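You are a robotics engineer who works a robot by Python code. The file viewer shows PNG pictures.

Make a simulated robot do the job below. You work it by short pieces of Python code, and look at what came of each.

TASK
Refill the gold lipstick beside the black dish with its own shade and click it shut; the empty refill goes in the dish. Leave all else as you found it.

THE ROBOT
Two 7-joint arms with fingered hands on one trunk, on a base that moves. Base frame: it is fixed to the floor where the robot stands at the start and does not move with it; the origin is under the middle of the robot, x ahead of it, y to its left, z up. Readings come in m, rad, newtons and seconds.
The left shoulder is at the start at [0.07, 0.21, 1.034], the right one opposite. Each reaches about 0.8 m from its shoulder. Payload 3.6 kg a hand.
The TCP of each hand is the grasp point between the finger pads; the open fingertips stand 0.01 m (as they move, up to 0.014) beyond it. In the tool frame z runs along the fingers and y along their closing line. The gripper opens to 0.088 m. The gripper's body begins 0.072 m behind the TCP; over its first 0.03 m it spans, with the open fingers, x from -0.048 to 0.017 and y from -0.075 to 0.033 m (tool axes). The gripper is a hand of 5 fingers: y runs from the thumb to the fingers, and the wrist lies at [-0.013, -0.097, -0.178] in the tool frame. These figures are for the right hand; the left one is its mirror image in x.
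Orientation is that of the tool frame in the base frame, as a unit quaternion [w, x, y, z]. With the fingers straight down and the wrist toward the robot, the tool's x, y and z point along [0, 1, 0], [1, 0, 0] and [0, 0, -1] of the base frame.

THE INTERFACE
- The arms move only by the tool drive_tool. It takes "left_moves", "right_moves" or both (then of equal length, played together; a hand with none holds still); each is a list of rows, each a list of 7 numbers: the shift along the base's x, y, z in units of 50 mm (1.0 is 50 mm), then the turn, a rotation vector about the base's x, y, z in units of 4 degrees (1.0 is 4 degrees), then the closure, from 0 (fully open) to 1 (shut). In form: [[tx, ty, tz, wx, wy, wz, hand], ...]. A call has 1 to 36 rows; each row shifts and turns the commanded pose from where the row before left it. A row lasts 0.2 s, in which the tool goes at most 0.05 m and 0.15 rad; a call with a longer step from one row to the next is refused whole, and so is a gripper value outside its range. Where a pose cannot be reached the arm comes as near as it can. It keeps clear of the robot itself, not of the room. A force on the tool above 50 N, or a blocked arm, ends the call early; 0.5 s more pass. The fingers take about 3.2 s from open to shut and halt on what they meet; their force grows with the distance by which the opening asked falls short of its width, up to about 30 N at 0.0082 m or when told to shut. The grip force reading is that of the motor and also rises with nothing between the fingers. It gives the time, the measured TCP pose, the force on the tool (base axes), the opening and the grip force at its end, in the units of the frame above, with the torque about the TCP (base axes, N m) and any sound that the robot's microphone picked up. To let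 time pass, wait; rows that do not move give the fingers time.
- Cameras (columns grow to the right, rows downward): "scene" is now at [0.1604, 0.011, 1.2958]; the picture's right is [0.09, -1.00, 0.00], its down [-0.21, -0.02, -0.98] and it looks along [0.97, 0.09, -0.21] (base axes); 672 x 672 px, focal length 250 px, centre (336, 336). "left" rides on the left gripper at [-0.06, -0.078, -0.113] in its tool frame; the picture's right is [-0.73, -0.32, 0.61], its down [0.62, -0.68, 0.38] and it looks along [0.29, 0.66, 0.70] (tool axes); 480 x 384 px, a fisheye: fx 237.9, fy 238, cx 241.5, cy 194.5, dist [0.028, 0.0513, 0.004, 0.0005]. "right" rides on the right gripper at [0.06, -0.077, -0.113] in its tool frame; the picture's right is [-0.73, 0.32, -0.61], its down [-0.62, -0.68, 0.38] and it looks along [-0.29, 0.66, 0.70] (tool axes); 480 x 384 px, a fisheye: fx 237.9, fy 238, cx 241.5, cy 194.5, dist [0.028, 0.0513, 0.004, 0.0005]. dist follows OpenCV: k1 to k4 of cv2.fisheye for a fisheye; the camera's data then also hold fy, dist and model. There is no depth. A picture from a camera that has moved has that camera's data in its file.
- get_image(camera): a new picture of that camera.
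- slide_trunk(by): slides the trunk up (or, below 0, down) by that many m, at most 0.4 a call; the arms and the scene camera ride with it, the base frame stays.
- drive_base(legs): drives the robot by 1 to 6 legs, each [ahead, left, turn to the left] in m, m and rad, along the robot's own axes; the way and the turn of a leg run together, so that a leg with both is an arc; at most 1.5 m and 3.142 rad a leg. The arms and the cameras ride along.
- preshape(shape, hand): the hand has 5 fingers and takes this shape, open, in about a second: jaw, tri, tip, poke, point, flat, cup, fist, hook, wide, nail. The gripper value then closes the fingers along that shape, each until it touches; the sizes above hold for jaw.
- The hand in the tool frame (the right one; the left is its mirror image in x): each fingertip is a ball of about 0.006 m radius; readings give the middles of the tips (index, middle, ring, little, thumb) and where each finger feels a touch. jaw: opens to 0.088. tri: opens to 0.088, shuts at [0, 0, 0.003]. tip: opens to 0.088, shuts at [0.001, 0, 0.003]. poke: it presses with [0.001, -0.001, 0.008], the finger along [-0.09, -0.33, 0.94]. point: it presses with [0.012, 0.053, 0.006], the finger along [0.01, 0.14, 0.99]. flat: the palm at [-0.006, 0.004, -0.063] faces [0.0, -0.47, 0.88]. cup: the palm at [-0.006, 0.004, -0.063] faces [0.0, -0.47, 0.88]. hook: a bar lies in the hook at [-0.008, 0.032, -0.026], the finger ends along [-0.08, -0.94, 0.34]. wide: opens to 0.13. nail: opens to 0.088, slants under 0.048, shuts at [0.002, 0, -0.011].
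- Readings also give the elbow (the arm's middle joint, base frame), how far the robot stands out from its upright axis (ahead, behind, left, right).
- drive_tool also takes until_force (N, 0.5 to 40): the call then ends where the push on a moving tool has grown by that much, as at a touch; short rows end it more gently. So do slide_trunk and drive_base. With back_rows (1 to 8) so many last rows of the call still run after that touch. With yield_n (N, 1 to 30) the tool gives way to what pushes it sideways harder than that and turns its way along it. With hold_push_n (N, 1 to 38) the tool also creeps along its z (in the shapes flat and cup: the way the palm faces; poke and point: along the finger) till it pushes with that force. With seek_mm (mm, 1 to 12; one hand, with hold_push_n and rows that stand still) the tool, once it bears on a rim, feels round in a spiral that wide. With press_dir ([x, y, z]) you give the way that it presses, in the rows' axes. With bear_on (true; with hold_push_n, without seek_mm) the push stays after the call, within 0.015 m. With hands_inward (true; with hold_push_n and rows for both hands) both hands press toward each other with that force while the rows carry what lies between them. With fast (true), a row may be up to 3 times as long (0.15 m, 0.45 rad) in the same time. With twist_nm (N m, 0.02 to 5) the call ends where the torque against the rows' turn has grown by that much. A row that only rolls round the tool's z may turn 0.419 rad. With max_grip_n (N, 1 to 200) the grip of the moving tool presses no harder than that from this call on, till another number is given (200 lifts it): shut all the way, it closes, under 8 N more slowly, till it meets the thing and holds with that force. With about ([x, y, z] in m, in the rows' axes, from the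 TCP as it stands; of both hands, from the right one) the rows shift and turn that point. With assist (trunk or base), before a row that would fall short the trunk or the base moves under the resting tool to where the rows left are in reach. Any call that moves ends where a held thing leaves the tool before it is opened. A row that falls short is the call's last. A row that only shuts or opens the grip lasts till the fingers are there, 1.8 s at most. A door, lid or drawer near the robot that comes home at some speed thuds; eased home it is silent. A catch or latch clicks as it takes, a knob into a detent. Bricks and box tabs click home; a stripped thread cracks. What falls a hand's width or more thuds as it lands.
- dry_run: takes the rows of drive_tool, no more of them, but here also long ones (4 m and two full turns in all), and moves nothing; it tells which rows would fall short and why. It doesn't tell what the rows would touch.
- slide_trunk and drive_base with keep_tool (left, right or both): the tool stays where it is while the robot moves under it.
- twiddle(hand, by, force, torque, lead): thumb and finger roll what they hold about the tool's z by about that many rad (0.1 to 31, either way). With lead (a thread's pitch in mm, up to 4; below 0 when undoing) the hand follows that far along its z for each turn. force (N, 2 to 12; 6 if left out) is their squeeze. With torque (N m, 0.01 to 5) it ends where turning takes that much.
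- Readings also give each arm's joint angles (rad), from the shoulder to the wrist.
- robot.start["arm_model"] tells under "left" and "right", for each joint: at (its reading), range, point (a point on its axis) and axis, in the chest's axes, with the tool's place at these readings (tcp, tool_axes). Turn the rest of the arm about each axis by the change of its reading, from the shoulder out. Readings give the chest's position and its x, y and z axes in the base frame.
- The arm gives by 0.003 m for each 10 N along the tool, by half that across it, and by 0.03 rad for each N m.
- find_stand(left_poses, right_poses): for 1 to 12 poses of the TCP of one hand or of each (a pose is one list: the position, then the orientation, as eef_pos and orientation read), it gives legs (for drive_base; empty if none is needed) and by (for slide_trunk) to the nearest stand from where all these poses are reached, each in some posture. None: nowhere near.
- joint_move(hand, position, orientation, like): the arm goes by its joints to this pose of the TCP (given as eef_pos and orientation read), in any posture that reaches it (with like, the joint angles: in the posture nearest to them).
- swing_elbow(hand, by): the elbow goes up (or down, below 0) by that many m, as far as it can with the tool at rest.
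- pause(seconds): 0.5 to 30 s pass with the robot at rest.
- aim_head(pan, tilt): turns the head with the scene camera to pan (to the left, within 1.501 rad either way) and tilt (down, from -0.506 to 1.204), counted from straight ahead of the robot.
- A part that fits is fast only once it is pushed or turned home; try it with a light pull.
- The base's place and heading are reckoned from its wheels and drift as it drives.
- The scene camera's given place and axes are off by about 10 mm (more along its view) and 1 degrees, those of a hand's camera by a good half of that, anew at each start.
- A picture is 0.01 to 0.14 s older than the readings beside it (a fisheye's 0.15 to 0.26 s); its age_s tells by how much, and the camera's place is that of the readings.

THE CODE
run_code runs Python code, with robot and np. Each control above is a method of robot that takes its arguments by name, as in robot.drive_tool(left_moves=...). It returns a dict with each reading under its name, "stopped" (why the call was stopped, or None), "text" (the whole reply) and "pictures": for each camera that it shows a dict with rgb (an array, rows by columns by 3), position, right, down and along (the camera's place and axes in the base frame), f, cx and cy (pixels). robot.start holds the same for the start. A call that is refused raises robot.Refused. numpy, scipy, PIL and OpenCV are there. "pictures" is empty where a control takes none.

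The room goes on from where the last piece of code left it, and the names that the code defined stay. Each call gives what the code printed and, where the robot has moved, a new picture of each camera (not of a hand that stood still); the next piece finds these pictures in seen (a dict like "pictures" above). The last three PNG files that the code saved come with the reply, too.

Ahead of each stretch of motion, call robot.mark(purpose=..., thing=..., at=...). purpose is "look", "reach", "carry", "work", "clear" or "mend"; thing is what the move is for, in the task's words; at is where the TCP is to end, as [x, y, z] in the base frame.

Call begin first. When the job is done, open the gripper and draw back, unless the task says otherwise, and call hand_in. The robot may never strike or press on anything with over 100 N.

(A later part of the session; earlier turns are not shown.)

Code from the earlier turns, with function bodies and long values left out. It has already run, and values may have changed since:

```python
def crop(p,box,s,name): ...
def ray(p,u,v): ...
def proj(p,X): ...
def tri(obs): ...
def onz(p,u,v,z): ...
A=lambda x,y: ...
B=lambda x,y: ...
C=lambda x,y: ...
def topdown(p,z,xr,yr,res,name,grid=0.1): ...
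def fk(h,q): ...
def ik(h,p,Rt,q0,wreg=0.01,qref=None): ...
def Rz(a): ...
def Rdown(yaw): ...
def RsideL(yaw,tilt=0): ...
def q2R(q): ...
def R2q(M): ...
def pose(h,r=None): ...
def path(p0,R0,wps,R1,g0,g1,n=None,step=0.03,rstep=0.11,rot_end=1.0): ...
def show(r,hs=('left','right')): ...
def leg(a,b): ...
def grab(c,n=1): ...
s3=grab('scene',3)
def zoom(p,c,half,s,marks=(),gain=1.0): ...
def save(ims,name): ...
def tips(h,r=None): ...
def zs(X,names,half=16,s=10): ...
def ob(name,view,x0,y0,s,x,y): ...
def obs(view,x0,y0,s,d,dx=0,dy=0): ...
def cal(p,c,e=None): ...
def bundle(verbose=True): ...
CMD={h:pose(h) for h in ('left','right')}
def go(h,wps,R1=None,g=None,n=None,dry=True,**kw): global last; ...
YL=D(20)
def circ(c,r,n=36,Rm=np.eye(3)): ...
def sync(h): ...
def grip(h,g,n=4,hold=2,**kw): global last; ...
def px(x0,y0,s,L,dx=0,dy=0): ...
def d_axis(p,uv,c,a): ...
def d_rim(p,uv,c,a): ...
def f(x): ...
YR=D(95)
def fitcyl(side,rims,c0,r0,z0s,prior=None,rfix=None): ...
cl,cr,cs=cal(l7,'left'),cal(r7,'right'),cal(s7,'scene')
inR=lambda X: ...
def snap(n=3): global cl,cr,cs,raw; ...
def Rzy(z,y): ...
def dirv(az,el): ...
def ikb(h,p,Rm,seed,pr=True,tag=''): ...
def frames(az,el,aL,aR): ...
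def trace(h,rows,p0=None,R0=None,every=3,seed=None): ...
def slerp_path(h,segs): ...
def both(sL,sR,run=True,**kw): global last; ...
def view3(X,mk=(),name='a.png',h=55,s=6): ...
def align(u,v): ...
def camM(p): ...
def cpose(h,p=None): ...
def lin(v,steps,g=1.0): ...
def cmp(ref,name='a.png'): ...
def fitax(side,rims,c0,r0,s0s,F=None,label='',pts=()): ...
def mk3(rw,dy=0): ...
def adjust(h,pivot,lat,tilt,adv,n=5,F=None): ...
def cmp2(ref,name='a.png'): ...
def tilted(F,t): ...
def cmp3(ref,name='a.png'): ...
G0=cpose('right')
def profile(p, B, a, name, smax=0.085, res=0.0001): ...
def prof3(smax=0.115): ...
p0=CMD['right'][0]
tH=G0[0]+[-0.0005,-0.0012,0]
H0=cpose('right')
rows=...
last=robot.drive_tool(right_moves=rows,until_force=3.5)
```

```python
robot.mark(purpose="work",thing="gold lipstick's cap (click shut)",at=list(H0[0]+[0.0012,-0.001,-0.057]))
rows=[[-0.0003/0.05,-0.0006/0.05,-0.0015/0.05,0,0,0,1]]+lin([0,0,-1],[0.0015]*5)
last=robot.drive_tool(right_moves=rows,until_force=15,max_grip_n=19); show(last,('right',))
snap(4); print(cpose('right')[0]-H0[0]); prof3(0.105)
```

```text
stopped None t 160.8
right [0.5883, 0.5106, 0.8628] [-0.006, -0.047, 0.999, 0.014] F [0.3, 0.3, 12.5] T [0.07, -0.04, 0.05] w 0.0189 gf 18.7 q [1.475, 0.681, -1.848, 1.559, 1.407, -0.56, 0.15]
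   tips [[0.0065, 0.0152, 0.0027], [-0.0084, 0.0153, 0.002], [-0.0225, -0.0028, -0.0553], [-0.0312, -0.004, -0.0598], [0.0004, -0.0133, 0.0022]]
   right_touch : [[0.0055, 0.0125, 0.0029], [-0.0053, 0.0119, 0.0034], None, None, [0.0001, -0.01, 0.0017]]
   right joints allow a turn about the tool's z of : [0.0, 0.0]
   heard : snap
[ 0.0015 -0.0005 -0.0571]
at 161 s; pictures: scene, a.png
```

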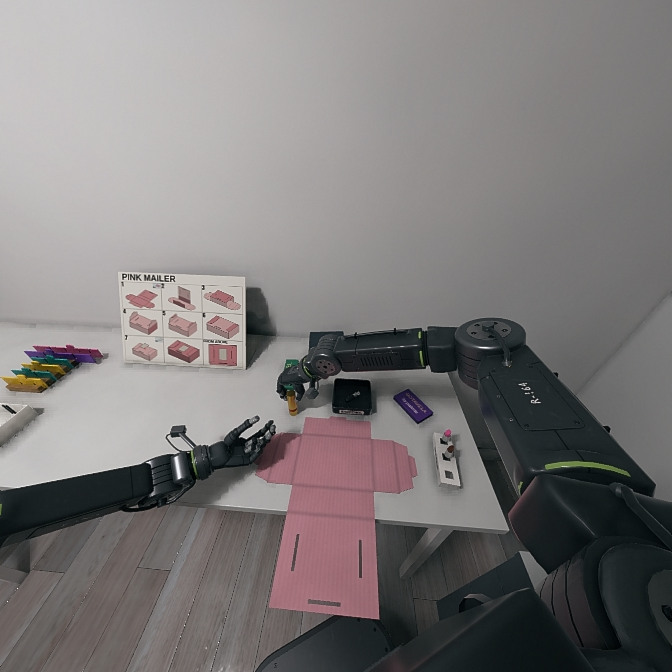

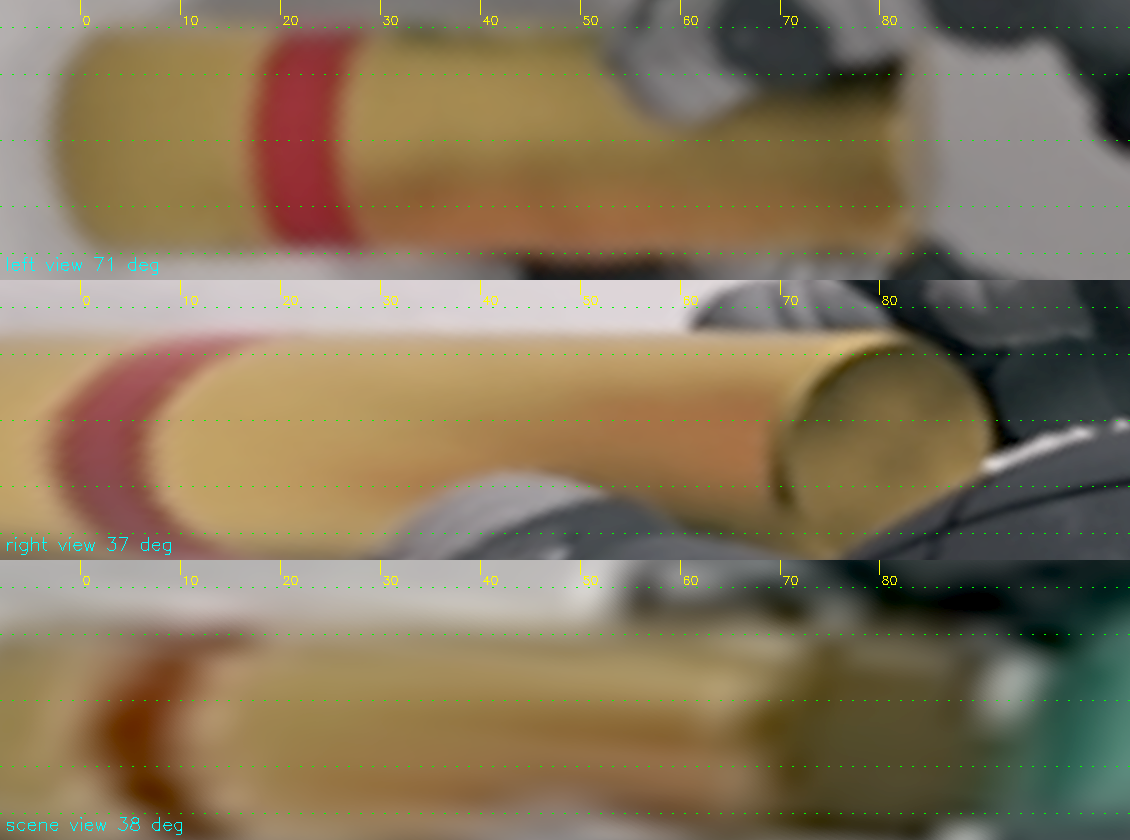

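```python
robot.mark(purpose="work",thing="gold lipstick's cap (light pull to check)",at=list(H0[0]+[0.0012,-0.001,-0.048]))
last=robot.drive_tool(right_moves=lin([0,0,1],[0.004,0.004,0.004,0.003]),max_grip_n=14); show(last,('right',))
snap(4); print(cpose('right')[0]); prof3(0.105)
```

```text
stopped None t 161.9
right [0.5904, 0.5121, 0.8707] [-0.007, -0.047, 0.999, 0.011] F [-0.5, 0.6, -1.3] T [0.0, 0.04, 0.02] w 0.0192 gf 13.8 q [1.491, 0.689, -1.84, 1.574, 1.414, -0.585, 0.154]
   tips [[0.0066, 0.0159, 0.0029], [-0.0064, 0.0156, 0.0032], [-0.0225, -0.0028, -0.0553], [-0.0312, -0.004, -0.0598], [0.0004, -0.0133, 0.0022]]
   right_touch : [[0.0054, 0.0132, 0.0029], [-0.0058, 0.0113, 0.0032], None, None, [-0.0006, -0.0101, 0.0018]]
   right joints allow a turn about the tool's z of : [2.443, 0.0]
[0.5889 0.5121 0.8713]
at 162 s; pictures: scene, right, a.png
```

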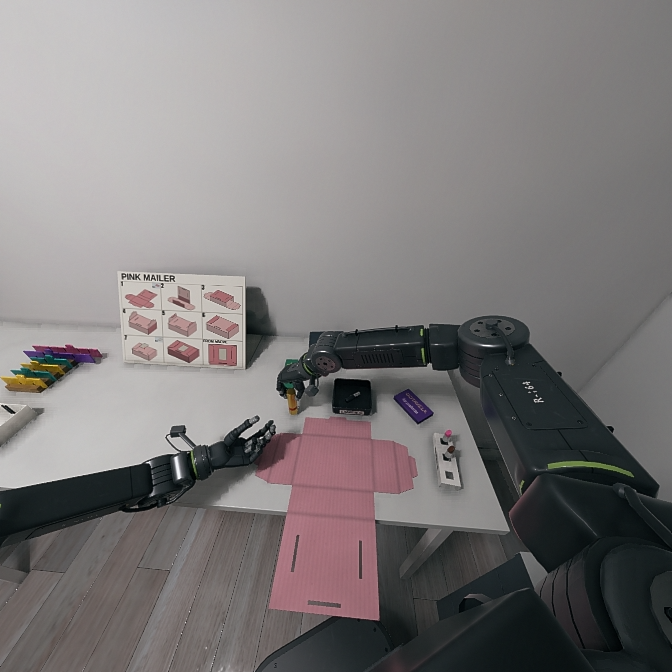

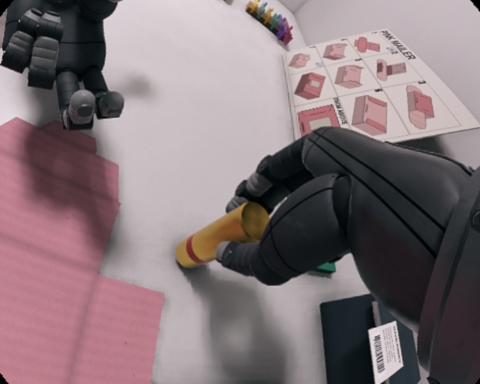

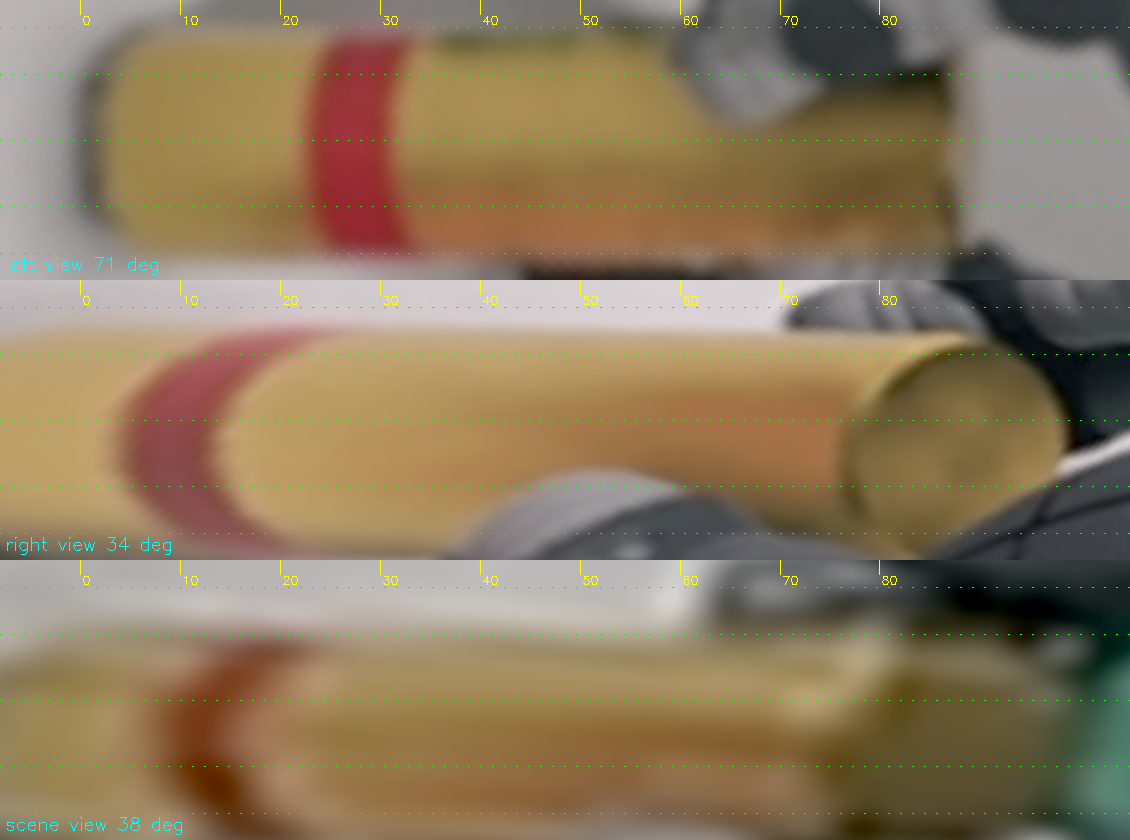

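```python
CMD['right']=cpose('right'); p0,R0=CMD['right']; RH=Rz(YL-YR)@R0
tHome=np.array([0.981,0.2768,0.8658])
rows=path(p0,R0,[p0+[0.002,-0.003,0.035],[0.63,0.47,0.94],[0.73,0.375,0.95],[0.89,0.298,0.935],tHome+[-0.006,0,0.035],tHome+[0,0,0.008]],RH,1,1,n=24,rot_end=0.85)
dn=lin([0,0,-1],[0.0015]*8)
d=robot.dry_run(right_moves=rows+dn); print(d['text'][:300])
if d['text'].startswith('every row'):
    robot.mark(purpose="carry",thing="gold lipstick, back to its place",at=list(tHome))
    last=robot.drive_tool(right_moves=rows); show(last,('right',))
    if last['stopped'] is None:
        last=robot.drive_tool(right_moves=dn,until_force=2.5); show(last,('right',))
snap(3); pN,RN=cpose('right'); print(pN)
c_=pN+RN@[0,0.0016,0.003]
mk=[circ([c_[0],c_[1],z],0.0115,24) for z in (0.801,0.883)]
save([zoom(cr,(222,232),55,7,mk,1.2),zoom(cs,proj(cs,c_-[0,0,0.02]),35,11,[],1.3)],'a.png')
```

```text
every row is in reach
right fingertips at the last pose, as now bent (base frame): [[0.994, 0.287, 0.86], [0.998, 0.274, 0.86], [0.985, 0.252, 0.917], [0.987, 0.243, 0.922], [0.969, 0.271, 0.86]]
stopped None t 168.1
right [0.9808, 0.2755, 0.8751] [0.003, 0.57, 0.822, 0.011] F [-0.2, 0.3, -1.0] T [0.0, 0.02, 0.0] w 0.0195 gf 14.3 q [1.375, 0.827, -1.689, 0.583, 1.496, -0.67, 0.37]
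   tips [[0.0066, 0.0159, 0.0029], [-0.0064, 0.0156, 0.0032], [-0.0225, -0.0028, -0.0553], [-0.0312, -0.004, -0.0598], [0.0005, -0.0126, 0.0016]]
   right_touch : [[0.0057, 0.0126, 0.0029], [-0.0061, 0.0113, 0.0034], None, None, [-0.0006, -0.0094, 0.0025]]
   right joints allow a turn about the tool's z of : [0.524, -0.175]
stopped stopped in row 8 (right hand): the force on the tool changed by as much as was asked; the commanded pose now lies on the row's line, as far along as the tool got t 170.5
right [0.982, 0.2757, 0.8657] [0.002, 0.57, 0.822, 0.01] F [-1.1, -1.1, -0.5] T [0.01, -0.01, 0.01] w 0.0201 gf 14.4 q [1.347, 0.803, -1.669, 0.534, 1.513, -0.658, 0.337]
   tips [[0.0066, 0.0159, 0.0029], [-0.0064, 0.0156, 0.0032], [-0.0225, -0.0028, -0.0553], [-0.0312, -0.004, -0.0598], [0.0005, -0.0126, 0.0016]]
   right_touch : [[0.0054, 0.0133, 0.0029], [-0.005, 0.0118, 0.0026], None, None, [0.0003, -0.0095, 0.0023]]
   right joints allow a turn about the tool's z of : [0.524, 0.0]
   stopped in row 8 (right hand) : the force on the tool changed by as much as was asked; the commanded pose now lies on the row's line, as far along as the tool got
[0.982  0.2752 0.8655]
origin 167 177 scale 7
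origin 379 311 scale 11
at 170 s; pictures: scene, right, a.png
```

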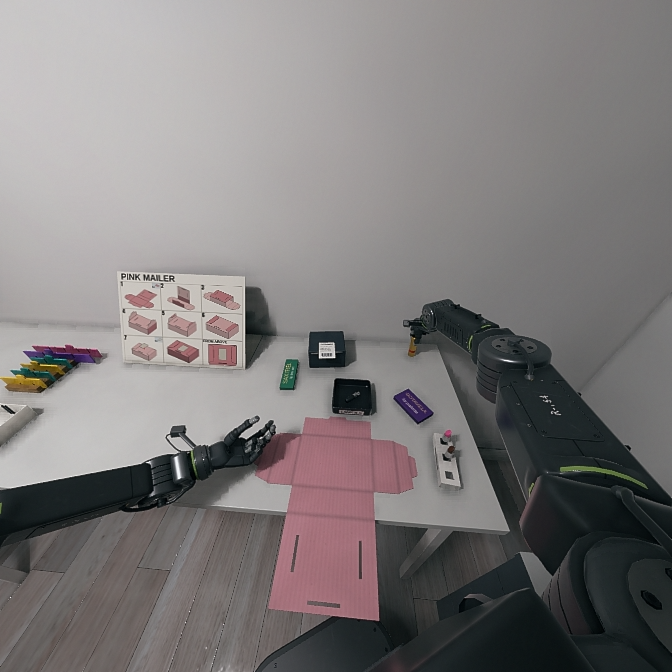

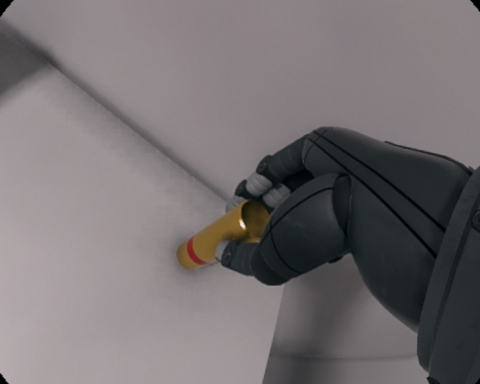

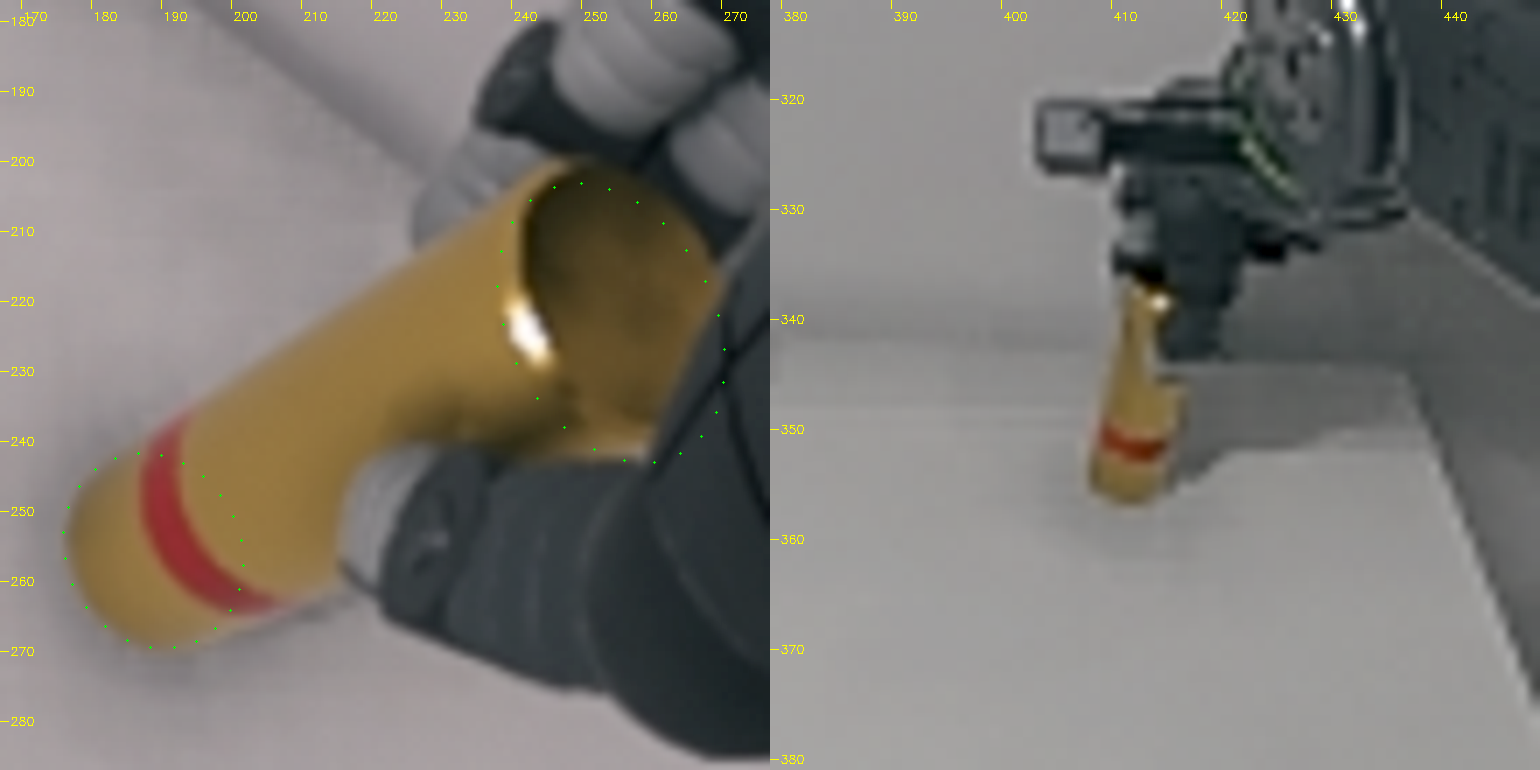

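```python
CMD['right']=cpose('right'); CMD['left']=cpose('left'); pr=CMD['right'][0]; pl=CMD['left'][0]
tE=np.array([0.74,0.2,1.02])
sR=[([pr],None,0.5,6),([pr+[0,0,0.02],pr+[-0.003,0,0.045],[0.9,0.255,0.98],tE],None,0.0,16)]
sL=[([pl],None,0.55,6),([pl+[-0.04,0.02,0.05]],None,0.0,16)]
rl,_=slerp_path('left',sL); rr,_=slerp_path('right',sR)
for i,g in enumerate((0.79,0.75,0.71,0.65,0.58,0.52)): rr[i][6]=g
d=robot.dry_run(left_moves=rl,right_moves=rr); print(d['text'][:200])
if d['text'].startswith('every row'):
    robot.mark(purpose="clear",thing="gold lipstick",at=list(tE))
    last=robot.drive_tool(left_moves=rl,right_moves=rr); show(last)
snap(3)
save([zoom(cal(p,'scene'),(375,415),95,4,[],1.3) for p in (s3,raw['scene'])],'a.png')
save([zoom(cr,proj(cr,[0.984,0.277,0.84]),35,10,[],1.2),zoom(cs,proj(cs,[0.705,0.384,0.81]),25,14,[],1.8)],'b.png')
```

```text
every row is in reach
left fingertips at the last pose, as now bent (base frame): [[0.453, 0.522, 0.938], [0.446, 0.509, 0.938], [0.389, 0.53, 0.94], [0.379, 0.524, 0.938], [0.427, 0.53, 0.983]]
right
stopped None t 176.8
left [0.4376, 0.5253, 0.9577] [-0.424, 0.236, -0.438, 0.757] F [-0.5, -0.5, 0.4] T [-0.01, 0.0, -0.05] w 0.0828 gf 0.1 q [1.552, 0.731, -2.285, 1.737, -2.297, -0.665, 0.403]
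   tips [[-0.007, 0.0493, 0.0032], [0.0068, 0.0503, 0.0045], [0.0219, -0.0056, -0.0461], [0.0314, -0.0068, -0.0519], [-0.0009, -0.0501, 0.0]]
right [0.7388, 0.2005, 1.0193] [0.003, 0.57, 0.822, 0.011] F [-0.1, 0.1, 0.0] T [0.02, 0.0, 0.02] w 0.0803 gf 0.1 q [1.751, 1.613, -1.656, 2.192, 1.028, -1.33, 1.127]
   tips [[0.0083, 0.0499, 0.0022], [-0.0067, 0.0492, 0.0026], [-0.0214, -0.0062, -0.0456], [-0.0304, -0.0068, -0.052], [-0.0008, -0.0499, 0.0006]]
   left joints allow a turn about the tool's z of : [2.618, -0.873]
   right joints allow a turn about the tool's z of : [0.0, -1.745]
origin 280 320 scale 4
origin 280 320 scale 4
origin 193 123 scale 10
origin 328 372 scale 14
at 177 s; pictures: scene, right, left, a.png, b.png
```

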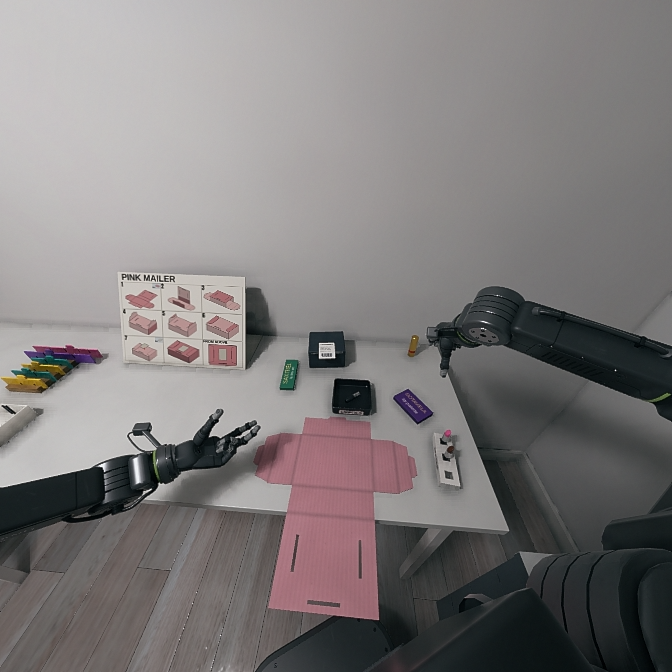

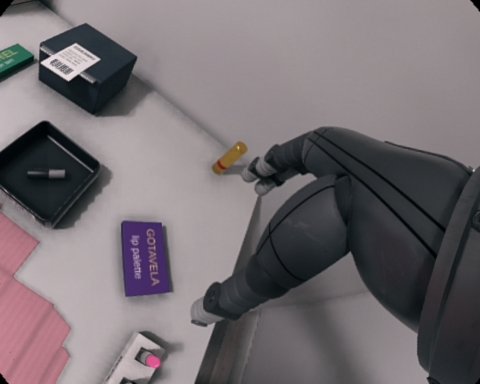

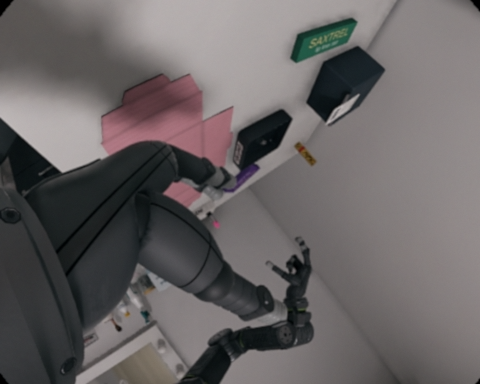

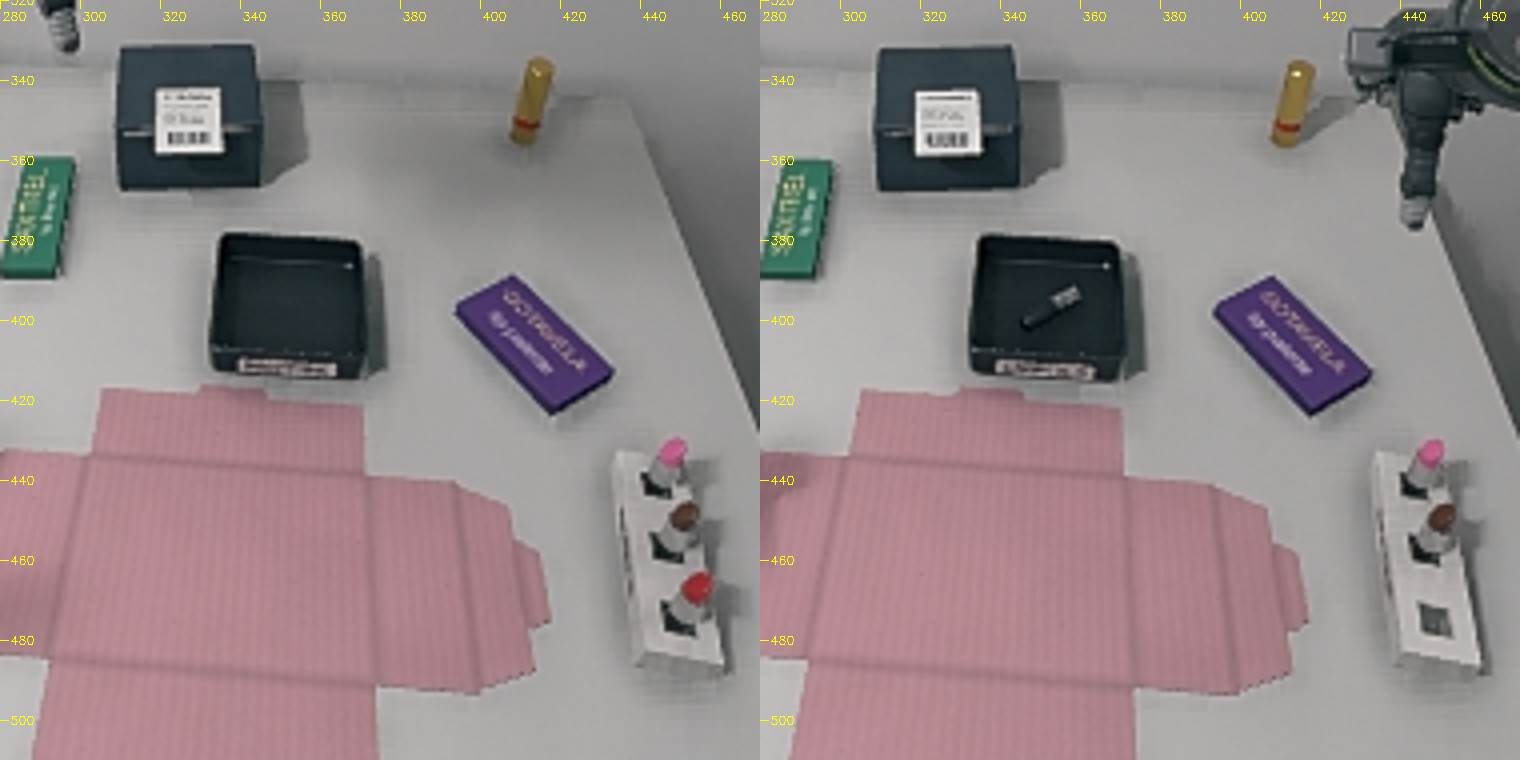

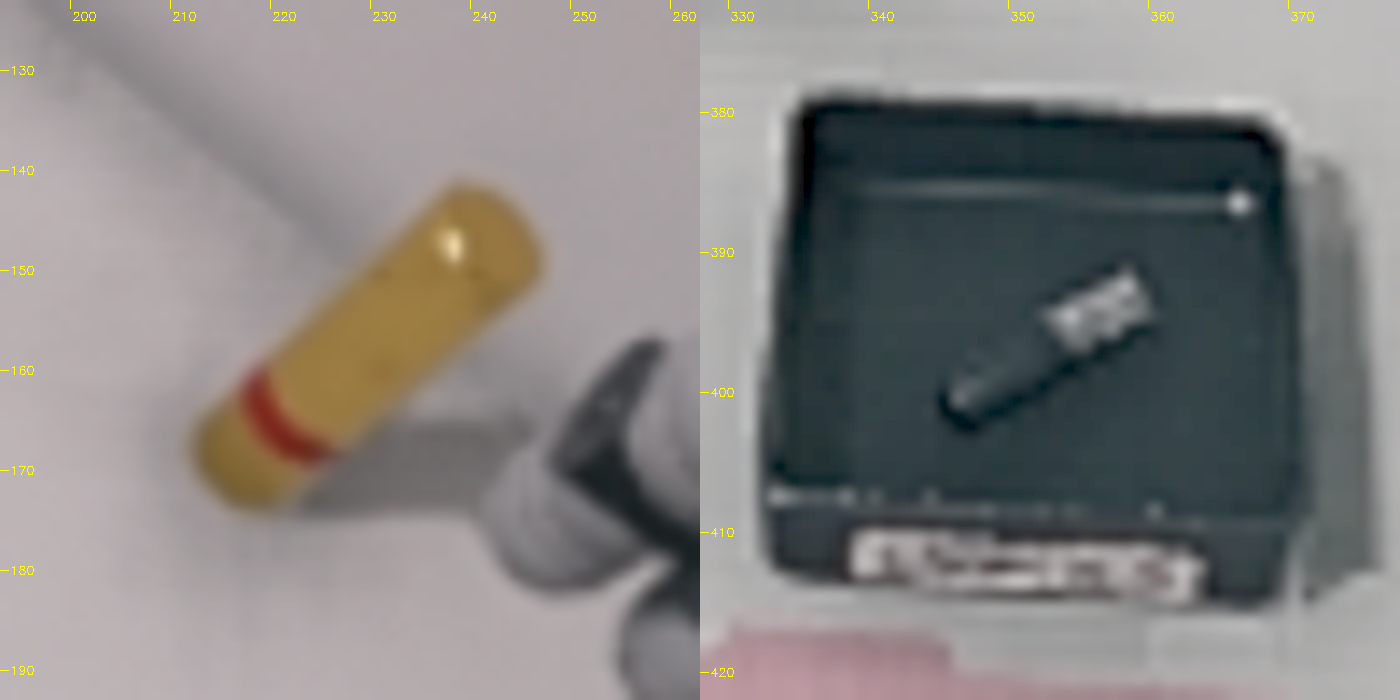

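Request:
hand_in()

```text
Handed in.
```

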